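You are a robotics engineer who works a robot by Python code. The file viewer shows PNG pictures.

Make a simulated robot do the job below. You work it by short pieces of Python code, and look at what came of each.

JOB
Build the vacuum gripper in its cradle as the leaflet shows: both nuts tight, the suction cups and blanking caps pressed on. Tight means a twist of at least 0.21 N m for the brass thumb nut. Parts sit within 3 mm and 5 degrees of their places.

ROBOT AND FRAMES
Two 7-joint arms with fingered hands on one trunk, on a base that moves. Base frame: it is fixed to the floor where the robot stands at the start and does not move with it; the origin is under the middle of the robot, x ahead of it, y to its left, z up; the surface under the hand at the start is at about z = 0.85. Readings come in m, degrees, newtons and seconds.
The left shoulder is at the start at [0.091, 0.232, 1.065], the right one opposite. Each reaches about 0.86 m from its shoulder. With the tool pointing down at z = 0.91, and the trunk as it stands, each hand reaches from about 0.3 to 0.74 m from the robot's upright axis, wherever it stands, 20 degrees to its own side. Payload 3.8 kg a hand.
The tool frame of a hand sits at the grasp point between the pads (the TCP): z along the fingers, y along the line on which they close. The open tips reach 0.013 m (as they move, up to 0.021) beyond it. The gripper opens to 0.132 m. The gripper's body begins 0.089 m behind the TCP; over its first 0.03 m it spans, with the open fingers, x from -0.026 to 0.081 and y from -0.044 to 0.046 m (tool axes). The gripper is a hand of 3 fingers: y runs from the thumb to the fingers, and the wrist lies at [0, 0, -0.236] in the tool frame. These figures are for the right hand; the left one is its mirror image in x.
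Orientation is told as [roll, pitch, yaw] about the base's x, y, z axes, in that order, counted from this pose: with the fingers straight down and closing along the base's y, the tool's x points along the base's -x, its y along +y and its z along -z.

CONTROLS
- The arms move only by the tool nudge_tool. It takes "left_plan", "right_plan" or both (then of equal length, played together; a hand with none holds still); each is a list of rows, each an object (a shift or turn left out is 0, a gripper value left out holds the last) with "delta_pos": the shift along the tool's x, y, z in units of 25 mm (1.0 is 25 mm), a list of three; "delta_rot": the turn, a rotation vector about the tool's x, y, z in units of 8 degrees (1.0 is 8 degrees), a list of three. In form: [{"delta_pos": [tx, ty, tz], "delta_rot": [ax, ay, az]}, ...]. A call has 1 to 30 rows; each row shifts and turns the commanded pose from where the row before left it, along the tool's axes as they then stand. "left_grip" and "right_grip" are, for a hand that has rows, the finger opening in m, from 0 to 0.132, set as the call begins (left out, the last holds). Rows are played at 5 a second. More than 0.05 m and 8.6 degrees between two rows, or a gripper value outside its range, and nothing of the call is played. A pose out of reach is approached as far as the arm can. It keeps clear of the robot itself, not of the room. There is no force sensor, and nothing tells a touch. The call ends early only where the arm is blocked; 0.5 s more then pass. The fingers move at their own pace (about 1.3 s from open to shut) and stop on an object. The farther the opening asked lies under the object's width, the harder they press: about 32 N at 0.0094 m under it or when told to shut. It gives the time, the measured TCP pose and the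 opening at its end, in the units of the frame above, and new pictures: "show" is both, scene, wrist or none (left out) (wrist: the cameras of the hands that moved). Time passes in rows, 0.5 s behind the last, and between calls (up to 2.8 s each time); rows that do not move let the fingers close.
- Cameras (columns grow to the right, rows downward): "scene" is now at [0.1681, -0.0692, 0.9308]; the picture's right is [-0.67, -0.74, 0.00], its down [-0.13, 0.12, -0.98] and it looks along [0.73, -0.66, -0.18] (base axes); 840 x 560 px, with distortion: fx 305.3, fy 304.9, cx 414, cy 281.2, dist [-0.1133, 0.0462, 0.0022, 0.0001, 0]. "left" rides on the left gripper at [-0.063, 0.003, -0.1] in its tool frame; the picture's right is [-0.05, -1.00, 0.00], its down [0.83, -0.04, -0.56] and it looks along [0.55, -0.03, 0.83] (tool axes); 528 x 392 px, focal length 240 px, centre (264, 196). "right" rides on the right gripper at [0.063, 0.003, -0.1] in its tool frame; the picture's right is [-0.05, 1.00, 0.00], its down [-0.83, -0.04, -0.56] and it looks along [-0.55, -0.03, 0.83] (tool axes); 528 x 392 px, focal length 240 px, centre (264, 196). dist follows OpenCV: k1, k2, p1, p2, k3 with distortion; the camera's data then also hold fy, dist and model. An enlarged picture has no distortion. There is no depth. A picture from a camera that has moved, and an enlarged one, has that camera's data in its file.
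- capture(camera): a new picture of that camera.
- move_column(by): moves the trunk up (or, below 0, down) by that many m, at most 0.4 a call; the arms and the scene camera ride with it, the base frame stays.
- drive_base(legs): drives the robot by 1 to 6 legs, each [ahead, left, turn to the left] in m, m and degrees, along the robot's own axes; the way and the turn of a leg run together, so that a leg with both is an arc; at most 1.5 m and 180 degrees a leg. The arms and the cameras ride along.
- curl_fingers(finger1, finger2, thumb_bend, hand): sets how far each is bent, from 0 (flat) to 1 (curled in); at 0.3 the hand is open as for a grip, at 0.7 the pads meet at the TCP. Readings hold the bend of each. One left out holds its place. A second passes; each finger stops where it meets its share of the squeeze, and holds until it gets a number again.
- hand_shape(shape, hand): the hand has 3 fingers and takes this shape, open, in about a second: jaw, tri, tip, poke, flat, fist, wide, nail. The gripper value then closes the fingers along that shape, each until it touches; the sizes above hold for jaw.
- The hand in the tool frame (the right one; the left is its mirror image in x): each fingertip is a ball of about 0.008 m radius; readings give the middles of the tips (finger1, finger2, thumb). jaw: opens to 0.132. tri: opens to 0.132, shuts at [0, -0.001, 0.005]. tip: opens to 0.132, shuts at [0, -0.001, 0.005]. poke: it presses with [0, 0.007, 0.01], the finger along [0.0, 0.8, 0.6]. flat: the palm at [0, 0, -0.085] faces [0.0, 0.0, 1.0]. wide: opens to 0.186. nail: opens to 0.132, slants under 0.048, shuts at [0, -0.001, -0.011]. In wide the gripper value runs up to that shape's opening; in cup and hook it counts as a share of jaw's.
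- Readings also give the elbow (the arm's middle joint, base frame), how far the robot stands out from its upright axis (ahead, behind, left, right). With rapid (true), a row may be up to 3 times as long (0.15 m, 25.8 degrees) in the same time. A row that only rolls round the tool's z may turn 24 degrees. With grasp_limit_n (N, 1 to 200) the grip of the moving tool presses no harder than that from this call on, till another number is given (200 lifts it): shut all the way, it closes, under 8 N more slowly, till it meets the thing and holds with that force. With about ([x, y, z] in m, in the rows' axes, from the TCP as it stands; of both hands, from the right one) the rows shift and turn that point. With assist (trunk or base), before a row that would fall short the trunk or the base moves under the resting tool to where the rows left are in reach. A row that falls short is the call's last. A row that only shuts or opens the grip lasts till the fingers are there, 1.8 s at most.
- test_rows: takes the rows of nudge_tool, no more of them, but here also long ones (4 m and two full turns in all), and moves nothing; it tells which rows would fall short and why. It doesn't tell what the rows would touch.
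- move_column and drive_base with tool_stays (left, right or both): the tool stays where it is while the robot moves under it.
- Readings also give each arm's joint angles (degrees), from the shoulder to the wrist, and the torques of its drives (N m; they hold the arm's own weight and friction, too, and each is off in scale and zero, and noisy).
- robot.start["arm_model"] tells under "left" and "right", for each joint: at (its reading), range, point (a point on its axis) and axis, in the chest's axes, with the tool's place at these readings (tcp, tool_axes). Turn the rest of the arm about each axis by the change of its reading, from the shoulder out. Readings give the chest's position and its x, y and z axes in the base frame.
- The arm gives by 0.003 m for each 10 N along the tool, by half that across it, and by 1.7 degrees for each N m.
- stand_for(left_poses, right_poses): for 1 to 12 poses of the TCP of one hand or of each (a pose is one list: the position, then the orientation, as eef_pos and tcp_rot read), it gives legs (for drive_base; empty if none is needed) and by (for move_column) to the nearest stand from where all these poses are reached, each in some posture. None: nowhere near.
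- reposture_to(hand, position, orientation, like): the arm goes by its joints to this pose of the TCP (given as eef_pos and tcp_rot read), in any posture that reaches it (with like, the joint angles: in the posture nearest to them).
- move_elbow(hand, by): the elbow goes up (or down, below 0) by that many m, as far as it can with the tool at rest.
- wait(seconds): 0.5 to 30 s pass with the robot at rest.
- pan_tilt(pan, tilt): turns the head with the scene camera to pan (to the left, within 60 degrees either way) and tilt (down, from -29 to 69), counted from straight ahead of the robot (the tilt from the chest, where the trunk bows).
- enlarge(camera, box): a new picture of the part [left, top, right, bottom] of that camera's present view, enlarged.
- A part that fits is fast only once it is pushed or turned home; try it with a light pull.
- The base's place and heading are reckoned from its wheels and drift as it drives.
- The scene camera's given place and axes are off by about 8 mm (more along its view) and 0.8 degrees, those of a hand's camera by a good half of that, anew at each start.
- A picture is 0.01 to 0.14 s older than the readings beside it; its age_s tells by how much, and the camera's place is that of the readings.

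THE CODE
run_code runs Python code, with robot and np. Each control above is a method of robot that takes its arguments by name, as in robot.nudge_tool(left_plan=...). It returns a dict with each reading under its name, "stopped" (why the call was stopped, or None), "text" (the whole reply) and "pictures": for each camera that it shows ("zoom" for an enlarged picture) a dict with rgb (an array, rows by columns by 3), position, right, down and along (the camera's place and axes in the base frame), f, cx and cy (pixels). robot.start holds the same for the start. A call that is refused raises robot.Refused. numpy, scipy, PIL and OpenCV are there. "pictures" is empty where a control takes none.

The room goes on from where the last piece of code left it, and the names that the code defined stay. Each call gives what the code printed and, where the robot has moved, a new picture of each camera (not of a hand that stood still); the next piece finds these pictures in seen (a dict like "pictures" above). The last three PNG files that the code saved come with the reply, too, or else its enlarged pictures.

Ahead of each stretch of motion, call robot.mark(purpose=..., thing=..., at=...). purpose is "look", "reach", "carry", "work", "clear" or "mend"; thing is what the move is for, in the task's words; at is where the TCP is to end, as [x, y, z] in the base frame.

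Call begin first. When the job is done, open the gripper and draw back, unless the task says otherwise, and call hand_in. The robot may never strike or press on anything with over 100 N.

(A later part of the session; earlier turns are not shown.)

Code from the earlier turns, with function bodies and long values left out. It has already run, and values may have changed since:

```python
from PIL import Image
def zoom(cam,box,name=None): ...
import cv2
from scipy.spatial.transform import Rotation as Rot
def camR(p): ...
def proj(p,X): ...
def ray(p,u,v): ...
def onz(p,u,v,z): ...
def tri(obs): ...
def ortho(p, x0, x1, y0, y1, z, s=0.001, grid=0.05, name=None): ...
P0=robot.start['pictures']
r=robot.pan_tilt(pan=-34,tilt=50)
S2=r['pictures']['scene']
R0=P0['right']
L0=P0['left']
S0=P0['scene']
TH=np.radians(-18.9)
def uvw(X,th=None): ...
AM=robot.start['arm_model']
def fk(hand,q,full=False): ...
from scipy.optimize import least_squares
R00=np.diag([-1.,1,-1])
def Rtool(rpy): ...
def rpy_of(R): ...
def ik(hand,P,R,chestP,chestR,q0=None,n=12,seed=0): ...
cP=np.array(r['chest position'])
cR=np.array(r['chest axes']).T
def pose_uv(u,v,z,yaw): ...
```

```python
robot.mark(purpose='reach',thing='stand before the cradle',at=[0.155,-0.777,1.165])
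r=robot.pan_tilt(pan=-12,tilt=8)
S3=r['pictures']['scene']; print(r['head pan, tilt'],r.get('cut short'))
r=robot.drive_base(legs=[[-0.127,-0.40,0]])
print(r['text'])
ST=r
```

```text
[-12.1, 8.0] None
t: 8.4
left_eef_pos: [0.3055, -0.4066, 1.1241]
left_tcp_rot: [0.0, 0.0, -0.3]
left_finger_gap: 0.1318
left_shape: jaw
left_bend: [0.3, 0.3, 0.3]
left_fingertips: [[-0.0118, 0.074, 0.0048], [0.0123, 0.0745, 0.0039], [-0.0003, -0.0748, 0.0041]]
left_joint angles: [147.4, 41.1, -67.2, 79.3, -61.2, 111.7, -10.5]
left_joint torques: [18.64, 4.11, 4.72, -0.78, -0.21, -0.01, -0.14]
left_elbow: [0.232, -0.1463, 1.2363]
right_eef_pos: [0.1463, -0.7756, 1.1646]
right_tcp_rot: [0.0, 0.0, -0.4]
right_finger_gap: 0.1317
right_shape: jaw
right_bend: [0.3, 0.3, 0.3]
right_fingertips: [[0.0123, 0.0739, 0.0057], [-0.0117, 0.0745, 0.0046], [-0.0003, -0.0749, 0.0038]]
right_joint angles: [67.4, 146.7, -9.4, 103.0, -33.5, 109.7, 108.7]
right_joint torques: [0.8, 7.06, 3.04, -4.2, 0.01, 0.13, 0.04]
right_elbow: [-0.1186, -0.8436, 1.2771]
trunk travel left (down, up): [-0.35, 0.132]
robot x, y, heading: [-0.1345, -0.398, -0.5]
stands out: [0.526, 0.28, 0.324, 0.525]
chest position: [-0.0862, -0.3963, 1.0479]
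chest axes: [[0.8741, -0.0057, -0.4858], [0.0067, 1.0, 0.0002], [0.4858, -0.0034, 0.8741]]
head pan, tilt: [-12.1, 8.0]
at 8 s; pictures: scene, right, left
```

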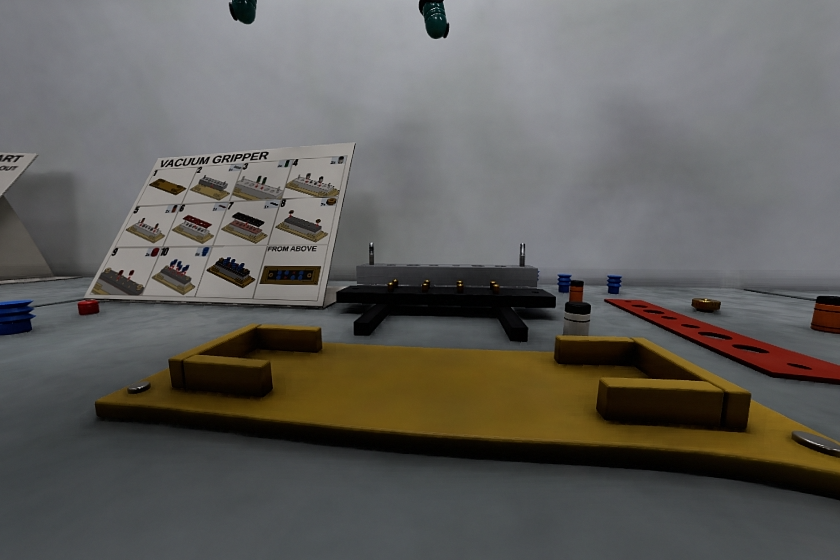

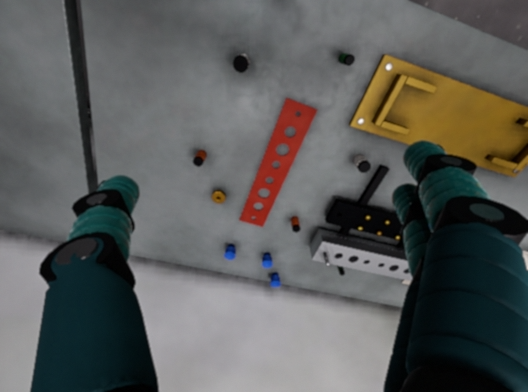

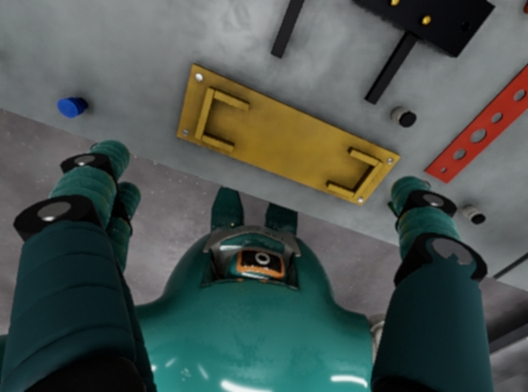

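```python
P1={k:dict(v) for k,v in seen.items()}
def xyz(u,v,z,th=None):
    th=TH if th is None else th
    c,s=np.cos(th),np.sin(th); return np.array([c*u-s*v,s*u+c*v,z])
def orthoT(p,u0,u1,v0,v1,z,s=0.001,grid=0.05,name=None,gamma=1.0):
    us=np.arange(u1,u0,-s); vs=np.arange(v1,v0,-s)
    U,V=np.meshgrid(us,vs,indexing='ij'); c,sn=np.cos(TH),np.sin(TH)
    G=np.stack([c*U-sn*V,sn*U+c*V,np.full_like(U,z)],-1)
    uv=proj(p,G).astype(np.float32)
    im=cv2.remap(np.ascontiguousarray(p['rgb']),uv[...,0],uv[...,1],cv2.INTER_CUBIC)
    if gamma!=1: im=((im/255.)**gamma*255).astype('uint8')
    if grid:
        for x in np.arange(np.ceil(u0/grid)*grid,u1,grid):
            rr=int(round((u1-x)/s)); cv2.putText(im,'%.3f'%x if grid<0.01 else '%.2f'%x,(2,rr+4),0,0.4,(255,255,0),1)
            for y in np.arange(np.ceil(v0/grid)*grid,v1,grid):
                cc=int(round((v1-y)/s)); cv2.drawMarker(im,(cc,rr),(0,255,255),cv2.MARKER_CROSS,5,1)
        for y in np.arange(np.ceil(v0/grid)*grid,v1,grid):
            cc=int(round((v1-y)/s)); cv2.putText(im,'%.3f'%y if grid<0.01 else '%.2f'%y,(cc-18,12),0,0.4,(255,255,0),1)
    if name: Image.fromarray(im).save(name)
    return im
orthoT(P1['right'],0.2,1.0,-1.05,-0.1,0.85,0.001,0.1,'z1.png');
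ZR1=zoom('right',[200,190,420,320],'z2.png')
ZS1=zoom('scene',[500,240,680,350],'z3.png')
```

```text
at 8 s; pictures: z1.png, z2.png, z3.png
```

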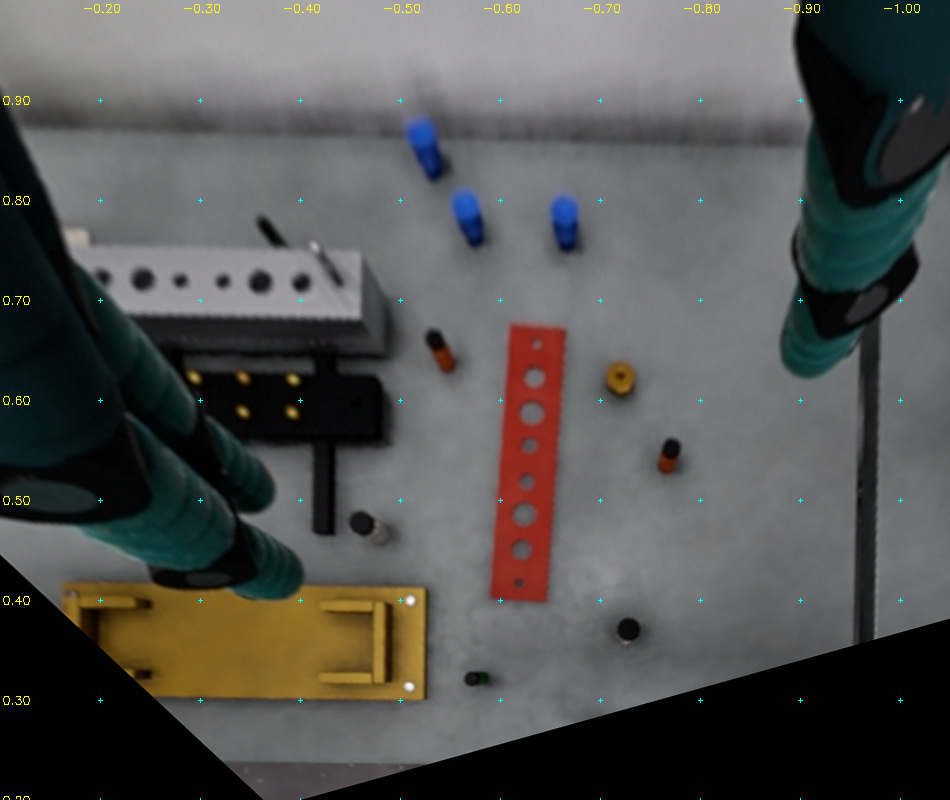

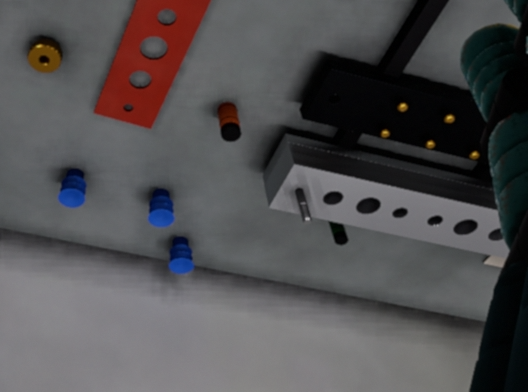

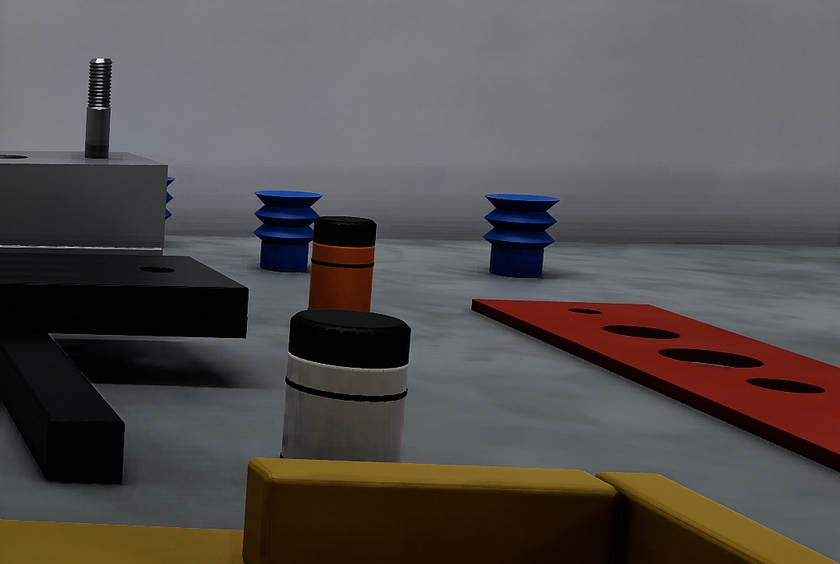

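```python
Image.fromarray(((S3['rgb']/255.)**0.7*255).astype('uint8')).save('z1.png')
zoom('scene',[0,240,180,360],'z2.png')
ZS2=zoom('scene',[320,225,570,360],'z3.png')
```

```text
at 8 s; pictures: z1.png, z2.png, z3.png
```

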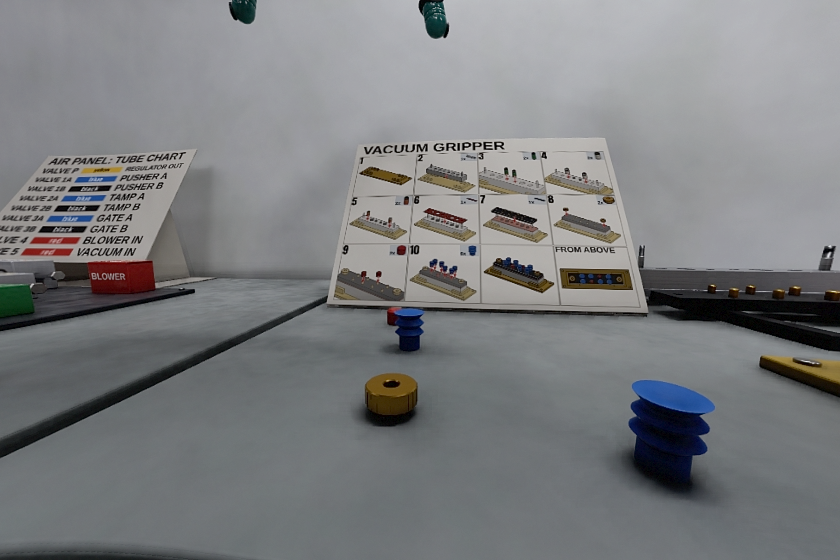

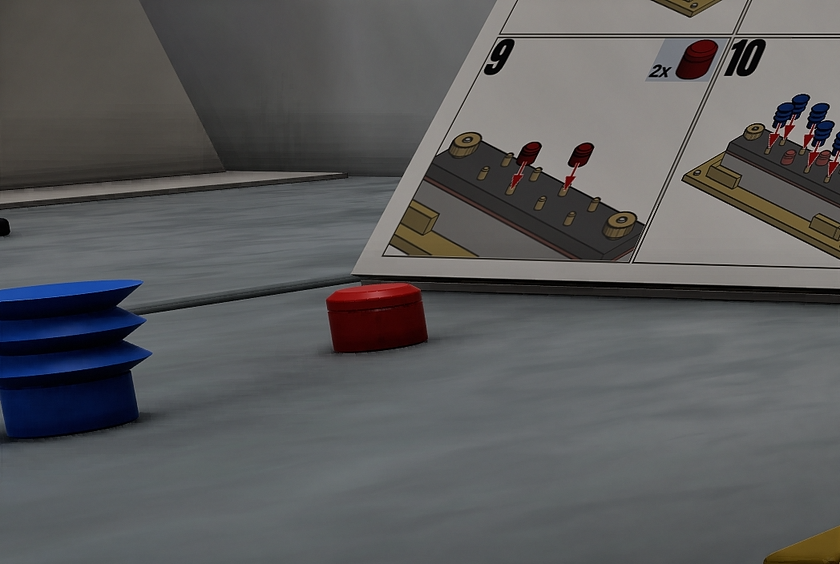

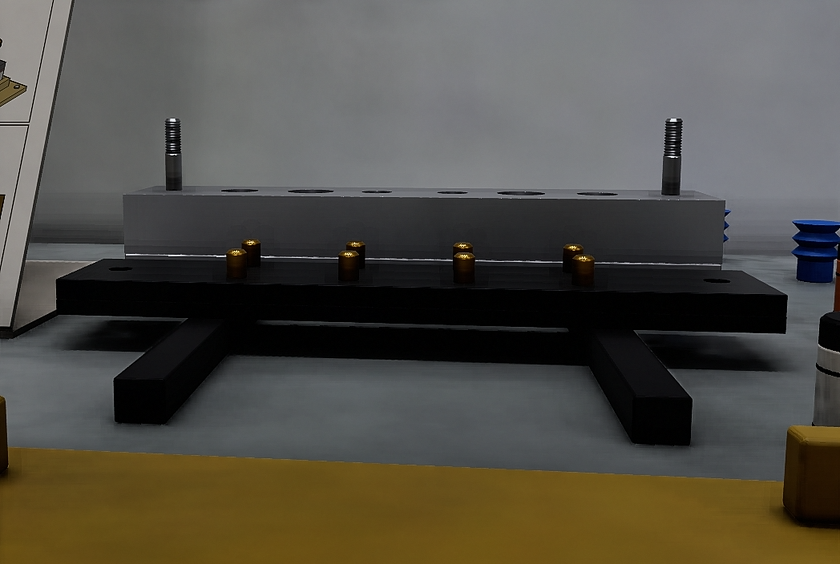

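```python
ZL1=zoom('left',[165,55,285,165],'z1.png')
ZL2=zoom('left',[305,115,425,215],'z2.png')
ZR2=zoom('right',[325,40,455,150],'z3.png')
for z in (ZL1,ZL2,ZR2): print(z['rgb'].shape,z['f'],z['cx'],z['cy'])
```

```text
(392, 528, 3) 854.2 403.0 502.5
(392, 528, 3) 939.6 -131.9 317.5
(392, 528, 3) 854.2 -185.0 555.9
at 8 s; pictures: z1.png, z2.png, z3.png
```

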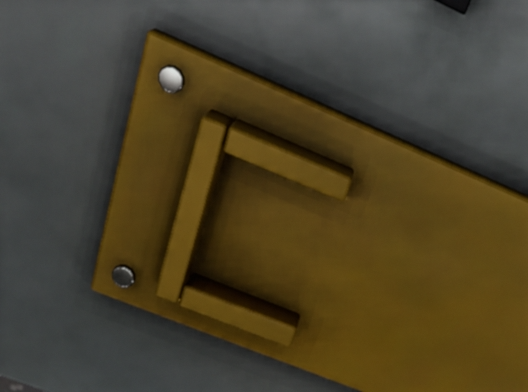

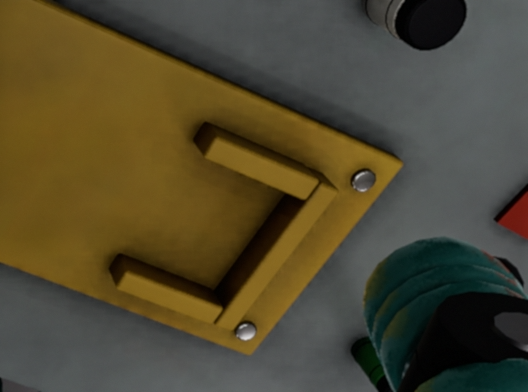

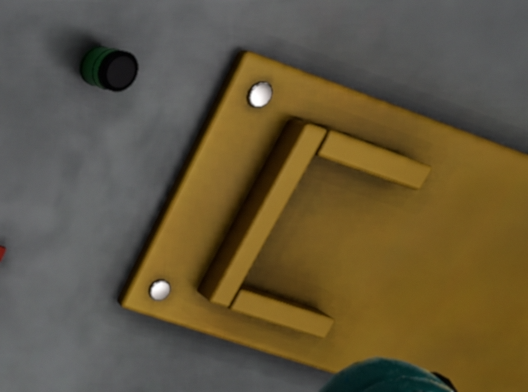

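```python
ZS3=zoom('scene',[85,300,335,440],'z1.png')
ZS4=zoom('scene',[545,310,840,490],'z2.png')
ZL3=zoom('left',[350,0,528,132],'z3.png')
```

```text
at 8 s; pictures: z1.png, z2.png, z3.png
```

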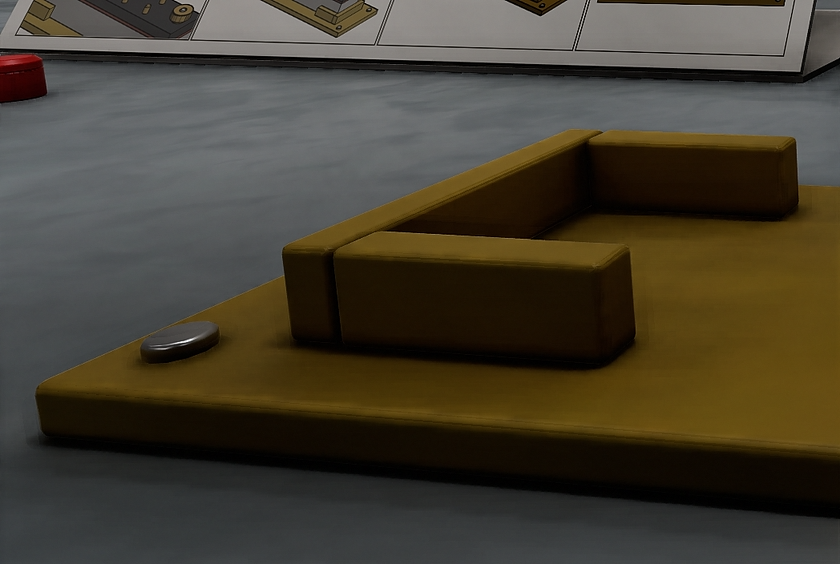

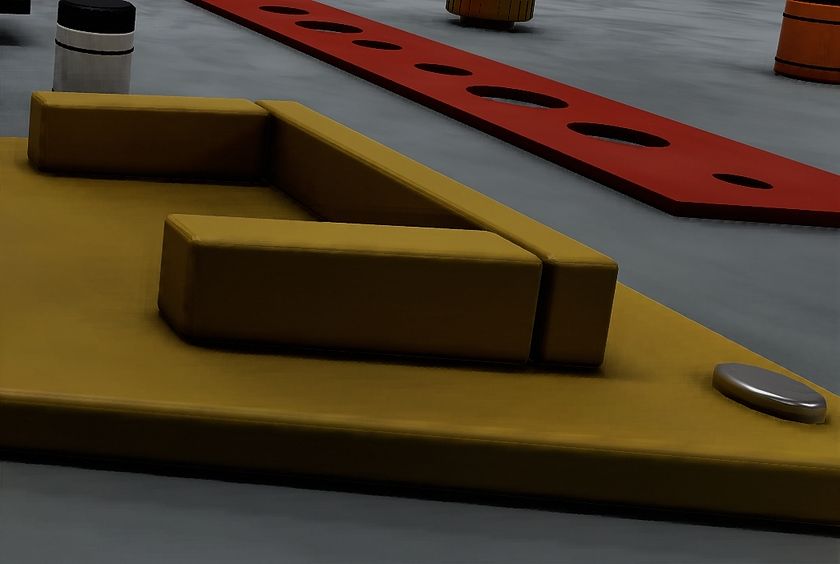

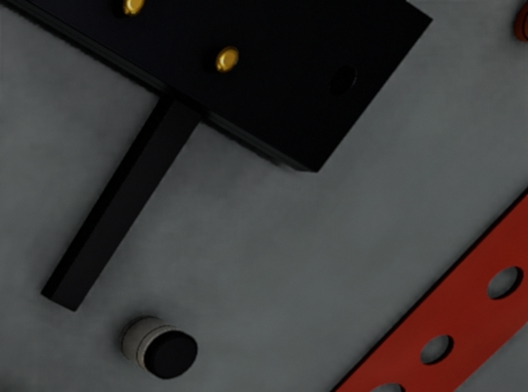

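```python
from scipy.spatial.transform import Slerp
import copy
LAST={'r':ST}
CMD={h:[np.array(ST[h+'_eef_pos']),Rtool(ST[h+'_tcp_rot'])] for h in('left','right')}
def RT(yaw,roll=0,pitch=0):
    # yaw relative to the bench; roll about bench u, pitch about bench v
    return Rot.from_euler('z',TH).as_matrix()@Rtool([roll,pitch,yaw])
def meas(h,r=None):
    r=r or LAST['r']; return np.array(r[h+'_eef_pos']),Rtool(r[h+'_tcp_rot'])
def rpyT(R): return rpy_of(Rot.from_euler('z',-TH).as_matrix()@R)
def dense(start,wps):
    # wps: (pos,R,vmax per row,blend)
    Ps=[np.array(start[0])]+[np.array(w[0],float) for w in wps]; Rs=[start[1]]+[w[1] for w in wps]
    vm=[w[2] if len(w)>2 else 0.04 for w in wps]; bl=[w[3] if len(w)>3 else 0.02 for w in wps]
    rv=[Rot.from_matrix(Rs[i].T@Rs[i+1]).as_rotvec() for i in range(len(wps))]
    def at(i,t): return Ps[i]+(Ps[i+1]-Ps[i])*t, Rs[i]@Rot.from_rotvec(rv[i]*t).as_matrix()
    L=[max(np.linalg.norm(Ps[i+1]-Ps[i]),np.linalg.norm(rv[i])*0.1,1e-6) for i in range(len(wps))]
    out=[(Ps[0],Rs[0],vm[0])]
    for i in range(len(wps)):
        t0=0 if i==0 else min(bl[i-1]/L[i],0.5); t1=1 if i==len(wps)-1 else 1-min(bl[i]/L[i],0.5)
        if t1>t0+1e-9:
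            for t in np.linspace(t0,t1,60)[1:]: out.append(at(i,t)+(vm[i],))
        if i<len(wps)-1 and bl[i]>0:
            a=at(i,t1); b=(Ps[i+1],Rs[i+1]); c=at(i+1,min(bl[i]/L[i+1],0.5))
            ra=Rot.from_matrix(b[1].T@a[1]).as_rotvec(); rc=Rot.from_matrix(b[1].T@c[1]).as_rotvec()
            for t in np.linspace(0,1,30)[1:]:
                out.append(((1-t)**2*a[0]+2*t*(1-t)*b[0]+t*t*c[0], b[1]@Rot.from_rotvec((1-t)**2*ra+t*t*rc).as_matrix(), vm[i]*(1-t)+vm[i+1]*t))
    return out
def timed(start,wps,N=None,wmax=8.0,acc=0.014):
    D=dense(start,wps); n=len(D)
    dp=np.array([np.linalg.norm(D[i+1][0]-D[i][0]) for i in range(n-1)])
    da=np.array([np.degrees(Rot.from_matrix(D[i][1].T@D[i+1][1]).magnitude()) for i in range(n-1)])
    ds=np.maximum(np.maximum(dp,da/wmax*0.045),1e-9)
    lim=np.array([min(D[i+1][2]*ds[i]/max(dp[i],1e-9),0.045) for i in range(n-1)])
    v=np.r_[0,np.minimum(lim[:-1],lim[1:]),0]
    for i in range(n-1): v[i+1]=min(v[i+1],np.sqrt(v[i]**2+2*acc*ds[i]))
    for i in range(n-2,-1,-1): v[i]=min(v[i],np.sqrt(v[i+1]**2+2*acc*ds[i]))
    t=np.r_[0,np.cumsum(2*ds/np.maximum(v[:-1]+v[1:],1e-9))]
    N0=max(1,int(np.ceil(t[-1]-1e-6))); N=max(N or 0,N0)
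    res=[]
    for k in range(1,N+1):
        tk=t[-1]*k/N; i=min(np.searchsorted(t,tk,side='right')-1,n-2); f=np.clip((tk-t[i])/max(t[i+1]-t[i],1e-12),0,1)
        res.append((D[i][0]*(1-f)+D[i+1][0]*f, D[i][1]@Rot.from_rotvec(Rot.from_matrix(D[i][1].T@D[i+1][1]).as_rotvec()*f).as_matrix()))
    return res
def rows_of(start,poses):
    P,R=start; rows=[]
    for p,Rn in poses:
        rows.append({'delta_pos':[float(x) for x in R.T@(p-P)/0.025],'delta_rot':[float(x) for x in np.degrees(Rot.from_matrix(R.T@Rn).as_rotvec())/8]}); P,R=p,Rn
    return rows
def plan(hold=0,pre=0,wmax=8.0,**w):
    T={h:timed(CMD[h],wp,wmax=wmax) for h,wp in w.items()}; N=max(len(t) for t in T.values())
    T={h:timed(CMD[h],wp,N,wmax=wmax) for h,wp in w.items()}
    return {h:[tuple(CMD[h])]*pre+t+[t[-1]]*hold for h,t in T.items()}
def test(T):
    r=robot.test_rows(**{h+'_plan':rows_of(CMD[h],t) for h,t in T.items()}); print(len(list(T.values())[0]),'rows:',r['text'])
def status(r,hands):
    for h in hands:
        P,R=meas(h,r); 
        print(h,'t',r['t'],'uvz',uvw(P),'rpy',rpyT(R).round(1),'| meas-cmd mm',((uvw(P)-uvw(CMD[h][0]))*1000).round(1),'deg',np.degrees(Rot.from_matrix(CMD[h][1].T@R).as_rotvec()).round(1),'gap',r[h+'_finger_gap'])
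        print('   q',r[h+'_joint angles'],'tq',r[h+'_joint torques'],'\n   tips',r[h+'_fingertips'],'bend',r[h+'_bend'])
    ex={k:v for k,v in r.items() if k not in robot.start and k!='pictures'}
    if r['stopped'] or ex: print('!!',r['stopped'],ex)
LOG=[]
def play(T,quiet=False,**kw):
    n=len(list(T.values())[0]); assert n<=30,n
    r=robot.nudge_tool(**{h+'_plan':rows_of(CMD[h],t) for h,t in T.items()},**kw)
    for h,t in T.items(): CMD[h]=[t[-1][0].copy(),t[-1][1].copy()]
    LAST['r']=r; LOG.append(({k:v for k,v in r.items() if k!='pictures'},copy.deepcopy(CMD)))
    if not quiet or r['stopped']: status(r,T.keys())
    return r
T=plan(right=[(xyz(0.672,-0.36,1.03),RT(90),0.04)],left=[(xyz(0.36,0.04,1.03),RT(90),0.04)])
test(T)
```

```text
15 rows: right hand would fall short: row 10, 11, 12, 13, 14, 15 (row 10: joint 2 at its end (1 is at the shoulder); short by 0.039 m and 6.0 degrees; another posture of the arm reaches the last pose; with assist the robot looks for a place from which the rows are in reach)
left fingertips at the last pose, as now bent (base frame): [[0.289, -0.044, 1.026], [0.281, -0.067, 1.026], [0.426, -0.104, 1.027]]
right fingertips at the last pose, as now bent (base frame): [[0.445, -0.546, 1.026], [0.453, -0.523, 1.026], [0.59, -0.583, 1.027]]
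at 8 s; pictures: scene
```

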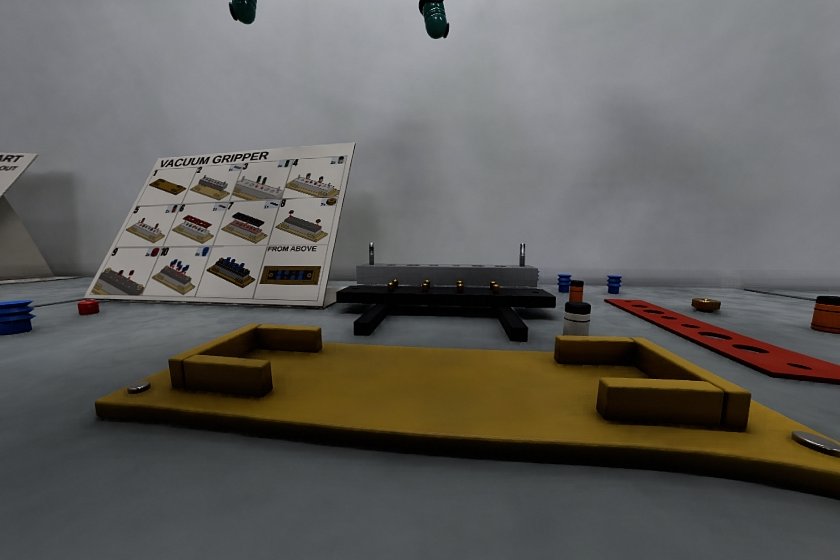

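```python
cP=np.array(ST['chest position']); cR=np.array(ST['chest axes']).T
def fkw(h,q):
    P,T,pts,axs=fk(h,q,True); return cR@P+cP,cR@T,pts@cR.T+cP
q0=np.array(ST['right_joint angles'])
for tgt,yaw in (((0.55,-0.50,1.08),70),((0.60,-0.45,1.07),90)):
    e,q=ik('right',xyz(*tgt),RT(yaw),cP,cR,q0=np.array([130,60,-70,80,-70,100,60.]))[0]
    print(e,q.round(0),uvw(fkw('right',q)[2][3]))
    for t in np.linspace(0,1,7):
        P,T,pts=fkw('right',q0+(q-q0)*t); print('  ',uvw(P),rpyT(T).round(0),uvw(pts[3]))
T=plan(left=[(xyz(0.36,0.04,1.03),RT(90),0.04)]); test(T)
```

```text
0.00011208864531486228 [146.  78. -85.  92. -63. 108.  87.] [ 0.4158 -0.746   1.2119]
   [ 0.3892 -0.6863  1.1641] [ 0. -0. 18.] [ 0.1625 -0.8376  1.2765]
   [ 0.4222 -0.71    1.1363] [10. -3. 22.] [ 0.1955 -0.88    1.2254]
   [ 0.4601 -0.7026  1.1035] [16. -5. 29.] [ 0.245  -0.8958  1.1814]
   [ 0.4962 -0.6671  1.0771] [19. -7. 38.] [ 0.3026 -0.8854  1.1547]
   [ 0.5241 -0.6133  1.0636] [17. -7. 49.] [ 0.3572 -0.8524  1.1512]
   [ 0.5413 -0.5538  1.0646] [10. -5. 60.] [ 0.398  -0.8034  1.1717]
   [ 0.55 -0.5   1.08] [-0. -0. 70.] [ 0.4158 -0.746   1.2119]
9.937975667945214e-05 [146.  67. -91.  76. -64. 104.  60.] [ 0.4364 -0.6847  1.2194]
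   [ 0.3892 -0.6863  1.1641] [ 0. -0. 18.] [ 0.1625 -0.8376  1.2765]
   [ 0.4358 -0.711   1.1356] [12. -5. 25.] [ 0.2053 -0.8821  1.2202]
   [ 0.4872 -0.6993  1.0983] [19. -9. 35.] [ 0.2655 -0.8933  1.1727]
   [ 0.5341 -0.6528  1.0668] [ 22. -12.  47.] [ 0.3319 -0.872   1.1459]
   [ 0.5685 -0.5848  1.0496] [ 19. -12.  61.] [ 0.3907 -0.8239  1.1463]
   [ 0.5888 -0.5125  1.0498] [11. -9. 77.] [ 0.4287 -0.758   1.1732]
   [ 0.6  -0.45  1.07] [-0. -0. 90.] [ 0.4364 -0.6847  1.2194]
13 rows: every row is in reach
left fingertips at the last pose, as now bent (base frame): [[0.289, -0.044, 1.025], [0.281, -0.067, 1.025], [0.426, -0.104, 1.026]]
at 8 s; pictures: scene
```

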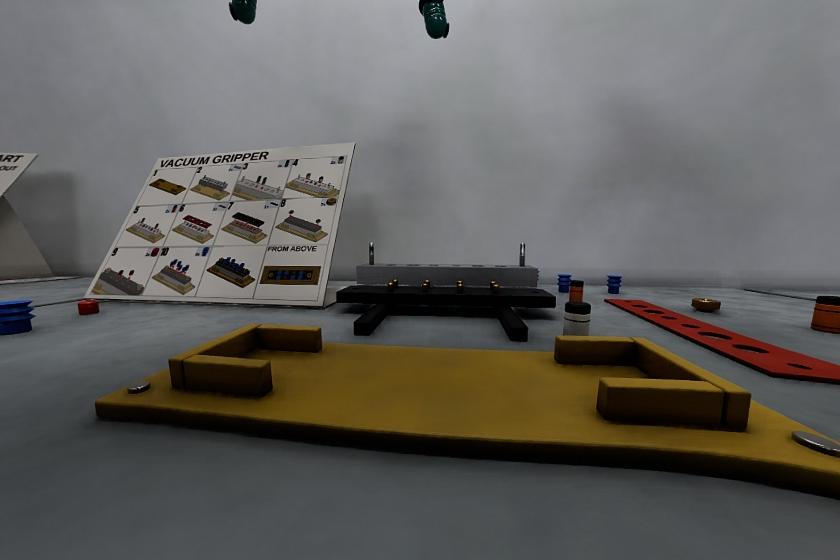

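```python
robot.mark(purpose='clear',thing='room over the cradle for the right hand',at=list(xyz(0.36,0.04,1.03)))
r=play(T)
tgt=xyz(0.59,-0.46,1.06)
robot.mark(purpose='reach',thing='vacuum gripper body',at=list(tgt))
r=robot.reposture_to(hand='right',position=[float(x) for x in tgt],orientation=[float(x) for x in rpy_of(RT(90))],like=[143,66,-86,78,-66,104,62])
LAST['r']=r; CMD['right']=[tgt,RT(90)]; status(r,['right','left']); print(r['chest position'],r['robot x, y, heading'])
```

```text
left t 11.5 uvz [0.3608 0.0409 1.0302] rpy [ 0.   0.2 90. ] | meas-cmd mm [0.8 0.9 0.2] deg [-0.   0.2  0. ] gap 0.1318
   q [134.9, 89.2, -79.9, 98.0, -67.7, 105.4, 22.9] tq [13.85, 0.04, 5.46, 0.06, -0.26, 0.02, -0.12] 
   tips [[-0.0118, 0.074, 0.0048], [0.0123, 0.0745, 0.0039], [-0.0003, -0.0748, 0.0041]] bend [0.3, 0.3, 0.3]
!! None {"left joints allow a turn about the tool's z of": [190.0, -150.0]}
Traceback (most recent call last):
  File "code18", line 6, in <module>
    r=robot.reposture_to(hand='right',position=[float(x) for x in tgt],orientation=[float(x) for x in rpy_of(RT(90))],like=[143,66,-86,78,-66,104,62])
Refused: it found no way there; nothing moved
at 11 s; pictures: scene, left
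```

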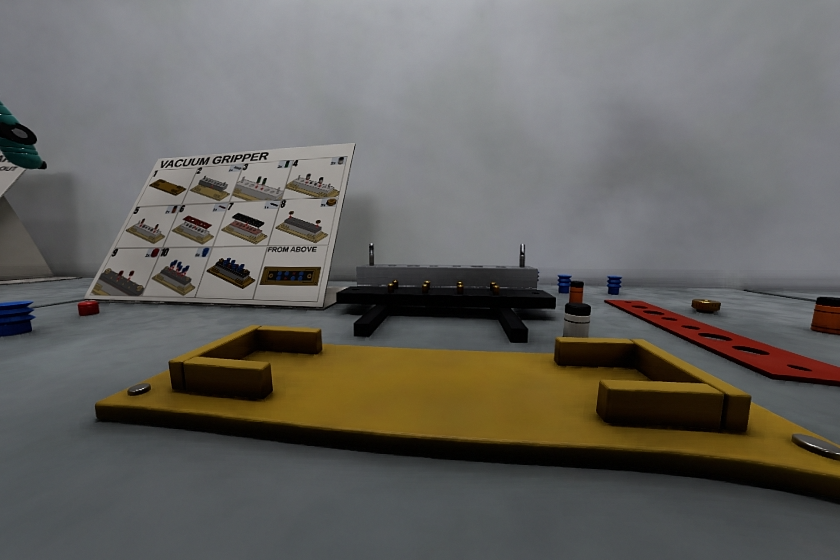

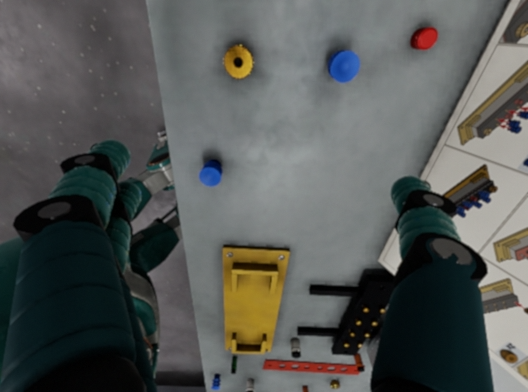

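```python
P2={k:dict(v) for k,v in seen.items()}
ZL4=zoom('left',[190,300,370,392],'z1.png')
ZL5=zoom('left',[190,230,330,370],'z2.png')
done=False
for tg,yaw in (((0.57,-0.48,1.09),90),((0.55,-0.50,1.10),70),((0.55,-0.55,1.10),60),((0.52,-0.60,1.10),50),((0.50,-0.65,1.08),45)):
    tgt=xyz(*tg)
    e,q=ik('right',tgt,RT(yaw),cP,cR,q0=np.array([130,70,-70,80,-70,100,60.]))[0]
    robot.mark(purpose='reach',thing='vacuum gripper body',at=list(tgt))
    try:
        r=robot.reposture_to(hand='right',position=[float(x) for x in tgt],orientation=[float(x) for x in rpy_of(RT(yaw))],like=[float(x) for x in q])
        done=True; break
    except robot.Refused as ex: print(tg,q.round(0),ex)
if done:
    LAST['r']=r; CMD['right']=[tgt,RT(yaw)]; status(r,['right','left']); print(r['chest position'],r['robot x, y, heading'])
```

```text
right t 14.9 uvz [ 0.569  -0.4808  1.0894] rpy [ 0.1  0.1 89.8] | meas-cmd mm [-1.  -0.8 -0.6] deg [-0.1  0.1  0.2] gap 0.1317
   q [145.9, 72.8, -85.4, 84.1, -63.7, 108.6, 64.5] tq [13.29, 0.27, 5.27, -1.93, 0.06, 0.14, 0.1] 
   tips [[0.0123, 0.0739, 0.0057], [-0.0117, 0.0745, 0.0046], [-0.0003, -0.0749, 0.0038]] bend [0.3, 0.3, 0.3]
left t 14.9 uvz [0.3609 0.0405 1.0305] rpy [ 0.1  0.2 90. ] | meas-cmd mm [0.9 0.5 0.5] deg [-0.1  0.2  0. ] gap 0.1318
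   q [136.8, 89.2, -82.4, 98.1, -67.3, 104.7, 22.6] tq [14.55, 0.2, 5.24, -0.49, -0.18, 0.08, -0.13] 
   tips [[-0.0118, 0.074, 0.0048], [0.0123, 0.0745, 0.0039], [-0.0003, -0.0748, 0.0041]] bend [0.3, 0.3, 0.3]
[-0.0866, -0.3977, 1.0503] [-0.1345, -0.3981, -0.5]
at 15 s; pictures: scene, right, z1.png, z2.png
```

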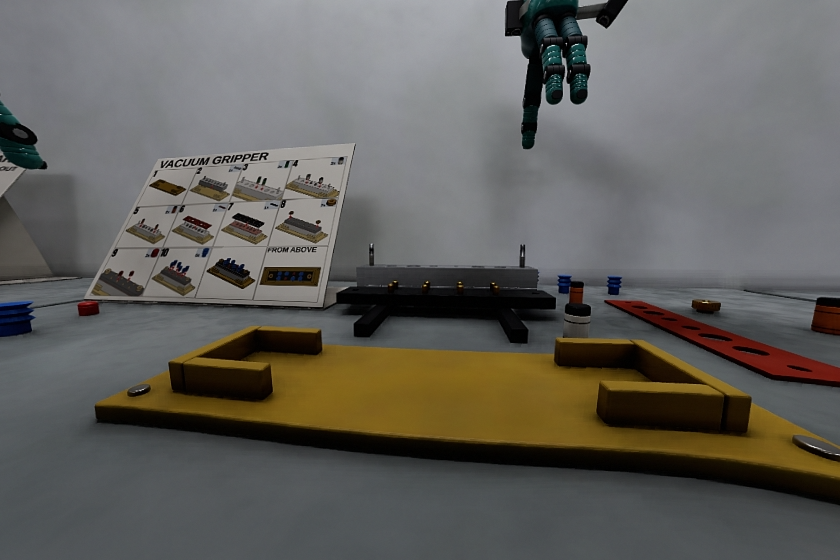

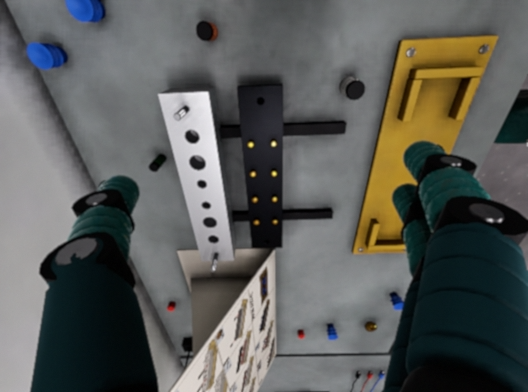

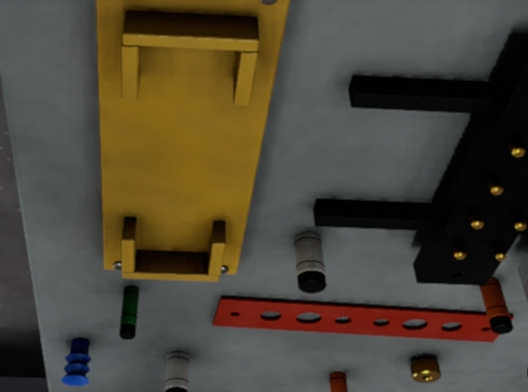

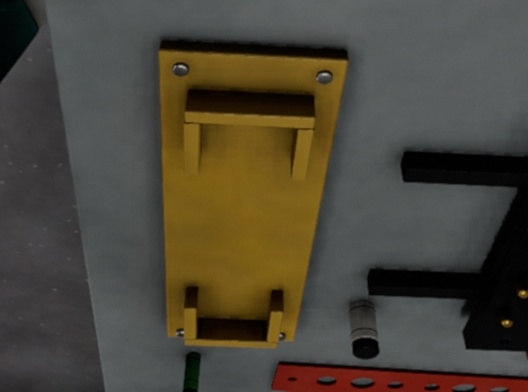

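```python
P3={k:dict(v) for k,v in seen.items()}
ZR3=zoom('right',[150,80,300,192],'z1.png')
ZR4=zoom('right',[160,170,310,282],'z2.png')
ZR5=zoom('right',[370,25,510,130],'z3.png')
```

```text
at 15 s; pictures: z1.png, z2.png, z3.png
```

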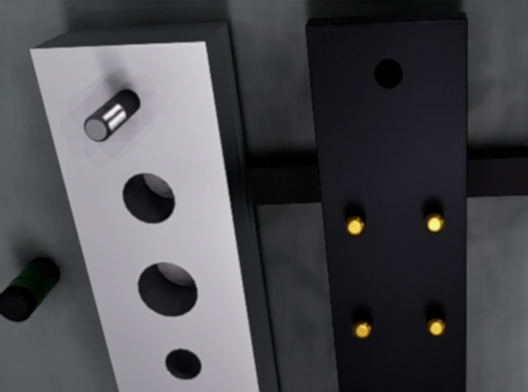

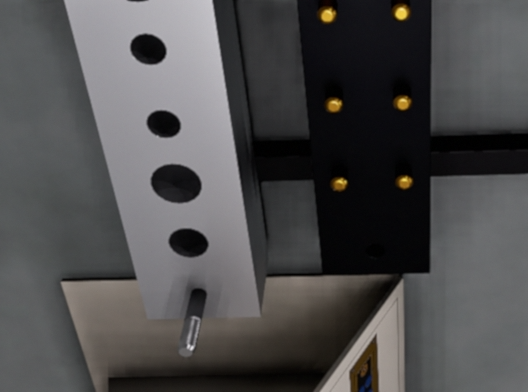

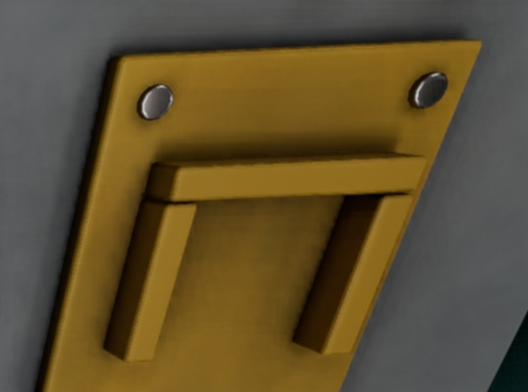

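```python
ZR6=zoom('right',[330,190,440,272],'z1.png')
ZR7=zoom('right',[140,240,400,392],'z2.png')
ZS5=zoom('scene',[440,0,680,160],'z3.png')
```

```text
at 15 s; pictures: z1.png, z2.png, z3.png
```

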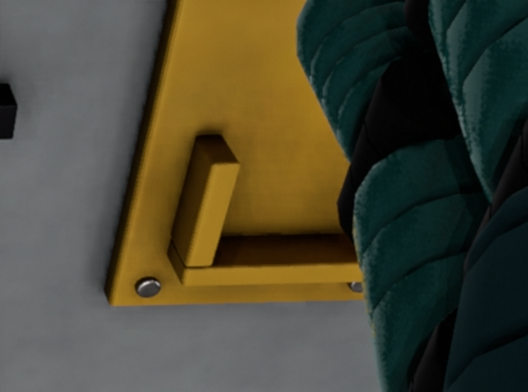

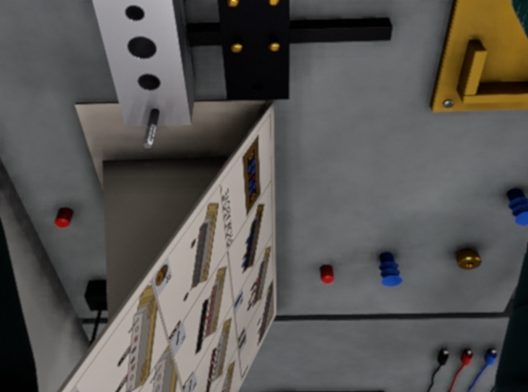

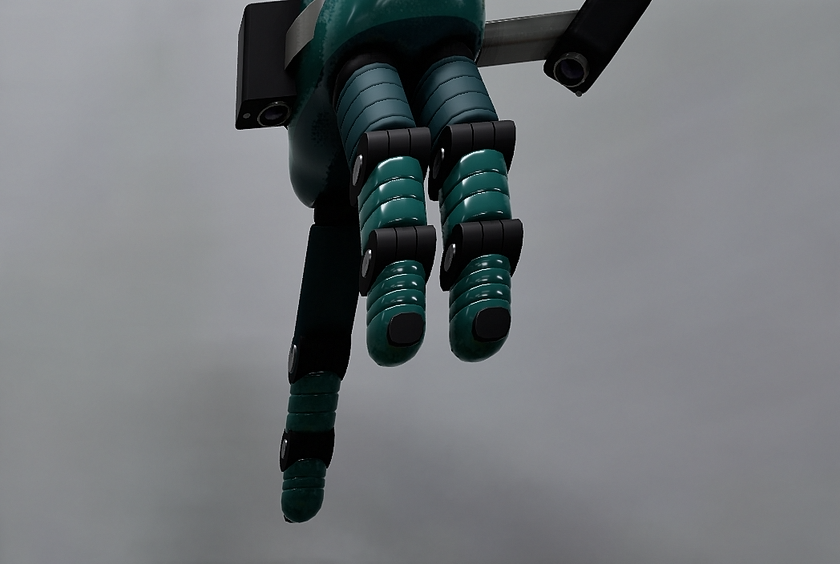

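```python
OBS=[]
def add(cam,p,sig=1.0,**pts):
    for k,(u,v) in pts.items(): OBS.append((cam,p,k,u,v,sig))
add('left',ZL1,bLF=(171,79),bLN=(123,276.5)); add('left',ZL2,bRF=(363.5,181),bRN=(246,331))
add('left',ZL5,bLF=(324.5,77),bLN=(180.5,69.5)); add('left',ZL3,N4=(228,59),g1=(437,350),g2=(504,283))
add('left',ZL4,g0=(235.5,315),g1=(271,316.5),g2=(308.5,318),g3=(343,320),g4=(381,323),g5=(416,324),g6=(451.5,327),N4=(459,257),N3=(477,225),N2=(496.5,191),N1=(518,153))
add('right',ZR2,bRF=(160,290),bRN=(260,94.5)); add('right',ZR5,bRF=(157,101.5),bRN=(430,90)); add('right',ZR6,bLF=(148.5,287))
add('right',ZR3,N4=(434.5,224),F4=(355,226.5),N3=(436,327.5),F3=(362,330),sR=(95.5,129),h6=(148.5,198),h5=(167.5,289),h4=(183,364),cRF=(30,49),cRN=(205.5,41.5))
add('right',ZR4,N2=(402.5,103),F2=(334,105),N1=(405,182.5),F1=(339,185),sL=(186,351.5),h3=(163,124),h2=(176,183),h1=(188,242.5),cLF=(147,318),cLN=(261,317))
add('right',ZR1,N4=(403,108),N3=(450.5,119),F4=(385,134),F3=(431,145),sR=(307,218.5),h6=(333,198),h5=(368.5,205.5),h4=(400,212.5),h3=(435.5,220.5),h2=(465,227),cRN=(294,164),cRF=(270,208),g7=(128,107),g6=(140,78.5),g5=(153.5,47.5),g4=(167,16))
add('scene',ZS2,N1=(236,250),N2=(348,252),N3=(464,254),N4=(583,256),F1=(251,240),F2=(355.5,242),F3=(463,243),F4=(573,244),sL=(173,119),sR=(674,119),h1=(239.5,190.5),h2=(310.5,191),h3=(377,192),h4=(452.5,192.5),h5=(521,193),h6=(597,194),cLN=(122,194.5),cRN=(725,199.5))
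add('scene',ZS3,2,bLN=(179.5,337.5)); add('scene',ZS4,2,bRN=(771,385),g0=(742.5,181),g1=(618,134.5),g2=(517,97),g3=(443,69.5),g4=(377,45),g5=(329,26.5),g6=(284,10))
add('scene',ZS1,g7=(585,311),g6=(640.5,331.5),g5=(711,358),g4=(785.5,386),sR=(101,59))
CAL={c:np.zeros(6) for c in('scene','left','right')}
def corr(p,c6):
    q={k:v for k,v in p.items()}; R=camR(p); q['position']=np.array(p['position'])+R@c6[:3]
    R2=R@Rot.from_rotvec(c6[3:]).as_matrix(); q['right'],q['down'],q['along']=R2.T; return q
def C(cam,p): return corr(p,CAL[cam])
def shotkey(cam,p): return (cam,)+tuple(np.round(p['position'],4))+tuple(np.round(p['along'],4))
def BA(extra=None,verbose=True):
    names=sorted({o[2] for o in OBS}); names=[n for n in names if len({shotkey(o[0],o[1]) for o in OBS if o[2]==n})>1]
    ob=[o for o in OBS if o[2] in names]; shots=sorted({shotkey(o[0],o[1]) for o in ob}); cams=['scene','left','right']
    X0=np.array([tri([(C(o[0],o[1]),o[3],o[4]) for o in ob if o[2]==n])[0] for n in names])
    groups={}
    for o in ob: groups.setdefault(id(o[1]),[]).append(o)
    G=[(g[0][0],{k:v for k,v in g[0][1].items() if k!='rgb'},shots.index(shotkey(g[0][0],g[0][1])),[names.index(o[2]) for o in g],np.array([o[3:5] for o in g],float),np.array([o[5] for o in g],float)) for g in groups.values()]
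    sc=np.r_[[.006,.006,.01],[.012]*3,[.004]*3,[.007]*3,[.004]*3,[.007]*3]; ss=np.r_[[.0005]*3,[.0015]*3]
    def f(x):
        c=x[:18].reshape(3,6); s=x[18:18+6*len(shots)].reshape(-1,6); X=x[18+6*len(shots):].reshape(-1,3); res=[]
        for cam,p,si,idx,uv,sg in G: res.append(((proj(corr(p,c[cams.index(cam)]+s[si]),X[idx])-uv)/sg[:,None]).ravel())
        res+= [x[:18]/sc,(s/ss).ravel()]
        if extra: res.append(extra(dict(zip(names,X))))
        return np.concatenate(res)
    x0=np.r_[np.concatenate([CAL[c] for c in cams]),np.zeros(6*len(shots)),X0.ravel()]
    o=least_squares(f,x0,loss='soft_l1',f_scale=1.5,x_scale=0.001)
    for i,c in enumerate(cams): CAL[c]=o.x[6*i:6*i+6].copy()
    cov=np.linalg.inv(o.jac.T@o.jac); sd=np.sqrt(np.diag(cov))
    PT=dict(zip(names,o.x[18+6*len(shots):].reshape(-1,3)))
    if verbose:
        for i,c in enumerate(cams): print(c,'mm',(CAL[c][:3]*1000).round(1),'deg',np.degrees(CAL[c][3:]).round(2),'sd',(sd[6*i:6*i+3]*1000).round(1),np.degrees(sd[6*i+3:6*i+6]).round(2))
        k=0
        for cam,p,si,idx,uv,sg in G:
            rr=o.fun[k:k+2*len(idx)].reshape(-1,2); k+=2*len(idx)
            bad=[(names[i],x.round(1)) for i,x in zip(idx,rr) if np.abs(x).max()>2.5]
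            if bad: print('  bad',cam,si,bad)
        print('rms',np.sqrt(np.mean(o.fun[:k]**2)))
        print((o.x[18:18+6*len(shots)].reshape(-1,6)/ss).round(1))
    return PT
def flat(X):
    r=[]
    for grp in (['bLF','bLN','bRF','bRN'],['N1','N2','N3','N4','F1','F2','F3','F4'],['g%d'%i for i in range(8)],['h%d'%i for i in range(1,7)]+['cRF','cRN','cLN']):
        z=np.array([X[k][2] for k in grp if k in X]); r+=list((z-z.mean())/0.0002)
    return np.array(r)
PT=BA(flat)
for k,v in PT.items(): print(k,uvw(v))
```

```text
scene mm [-7.  -4.8 -7.1] deg [ 0.45 -0.53  0.25] sd [1.4 2.9 1. ] [0.14 0.24 0.12]
left mm [-2.1 -0.7  1.4] deg [ 0.02  0.26 -0.33] sd [2.  2.  2.5] [0.12 0.23 0.2 ]
right mm [-1.3  1.   1.3] deg [ 0.51 -0.41 -0.22] sd [1.6 2.1 2.5] [0.12 0.18 0.19]
  bad left 0 [('g1', array([-0.4, 62.1])), ('g2', array([-0.2, 63.1]))]
  bad left 1 [('g1', array([37.5, 16.3])), ('g2', array([40.5, 16.5]))]
  bad scene 4 [('g1', array([ -0.5, -18.8])), ('g2', array([ -0.9, -16.2]))]
rms 8.105702231745193
[[-0.3 -0.1 -0.1 -0.2 -0.9  1.7]
 [ 0.2  0.1  0.1  0.2  1.2 -2.5]
 [-0.4  0.  -0.1  0.1 -0.9 -0.6]
 [ 0.3 -0.   0.2  0.1  0.6  0.4]
 [-0.1 -0.1 -0.   0.1 -0.1  0. ]]
F1 [ 0.5954 -0.295   0.8868]
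F2 [ 0.5943 -0.3394  0.8868]
F3 [ 0.5939 -0.3834  0.8868]
F4 [ 0.5931 -0.4274  0.8868]
N1 [ 0.5649 -0.2948  0.8868]
N2 [ 0.5646 -0.3388  0.8868]
N3 [ 0.5638 -0.3829  0.8867]
N4 [ 0.5628 -0.4271  0.8868]
bLF [ 0.4031 -0.1965  0.8602]
bLN [ 0.3191 -0.195   0.8602]
bRF [ 0.3975 -0.521   0.8602]
bRN [ 0.3135 -0.5196  0.8602]
cLN [ 0.6385 -0.2257  0.902 ]
cRF [ 0.6909 -0.4979  0.902 ]
cRN [ 0.6344 -0.497   0.9019]
g0 [ 0.4194 -0.6265  0.85  ]
g1 [ 0.4912 -0.664   0.8498]
g2 [ 0.53   -0.6654  0.8498]
g3 [ 0.519  -0.6326  0.85  ]
g4 [ 0.5541 -0.6343  0.8501]
g5 [ 0.5868 -0.637   0.8501]
g6 [ 0.6218 -0.6391  0.8501]
g7 [ 0.6553 -0.6415  0.85  ]
h1 [ 0.6662 -0.2766  0.902 ]
h2 [ 0.6656 -0.3119  0.902 ]
h3 [ 0.6653 -0.3438  0.902 ]
h4 [ 0.6645 -0.3801  0.9019]
h5 [ 0.664  -0.4123  0.9019]
h6 [ 0.6636 -0.4473  0.9019]
sL [ 0.6662 -0.2439  0.9374]
sR [ 0.6632 -0.4804  0.9361]
at 15 s; pictures: none, as the robot has not moved
```

```python
OBS[:]=[o for o in OBS if not(o[1] is ZL3 and o[2] in('g1','g2'))]
add('left',ZL3,g3=(437,350),g4=(504,283))
PT=BA(flat)
for k,v in PT.items(): print(k,uvw(v))
```

```text
scene mm [-9.  -5.2 -6.9] deg [ 0.53 -0.21  0.09] sd [1.2 2.9 1. ] [0.13 0.22 0.11]
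left mm [-0.8 -0.4  0.7] deg [ 0.    0.13 -0.4 ] sd [1.6 1.9 2.4] [0.1  0.17 0.17]
right mm [-1.1  0.2  1.9] deg [ 0.4  -0.35 -0.21] sd [1.6 2.  2.5] [0.11 0.18 0.18]
rms 0.36244515124582305
[[-0.3 -0.2  0.2 -0.1 -0.4 -0.1]
 [ 0.2  0.1 -0.2  0.1  0.5 -0.1]
 [-0.3 -0.1  0.3  0.2 -1.  -0.3]
 [ 0.3  0.1 -0.2 -0.1  0.7  0.2]
 [-0.1 -0.1 -0.   0.1 -0.   0. ]]
F1 [ 0.5947 -0.2956  0.8879]
F2 [ 0.5937 -0.3398  0.8879]
F3 [ 0.5932 -0.3838  0.8879]
F4 [ 0.5925 -0.4277  0.8879]
N1 [ 0.5643 -0.2953  0.8879]
N2 [ 0.5639 -0.3392  0.8878]
N3 [ 0.5632 -0.3832  0.8878]
N4 [ 0.5625 -0.4272  0.8879]
bLF [ 0.4029 -0.1968  0.8609]
bLN [ 0.3189 -0.1955  0.8609]
bRF [ 0.3978 -0.5208  0.8609]
bRN [ 0.3139 -0.5196  0.8609]
cLN [ 0.6376 -0.2268  0.9033]
cRF [ 0.6897 -0.4979  0.9033]
cRN [ 0.6334 -0.4972  0.9033]
g0 [ 0.4169 -0.6245  0.8524]
g1 [ 0.4495 -0.6267  0.8525]
g2 [ 0.484  -0.629   0.8524]
g3 [ 0.5163 -0.6315  0.8525]
g4 [ 0.552  -0.6338  0.8525]
g5 [ 0.5844 -0.6366  0.8524]
g6 [ 0.6193 -0.6388  0.8525]
g7 [ 0.6528 -0.6415  0.8525]
h1 [ 0.6651 -0.2776  0.9033]
h2 [ 0.6645 -0.3127  0.9033]
h3 [ 0.6642 -0.3446  0.9033]
h4 [ 0.6635 -0.3807  0.9033]
h5 [ 0.663  -0.4128  0.9033]
h6 [ 0.6625 -0.4477  0.9032]
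sL [ 0.6652 -0.2448  0.9382]
sR [ 0.662  -0.4808  0.9377]
at 15 s; pictures: none, as the robot has not moved
```

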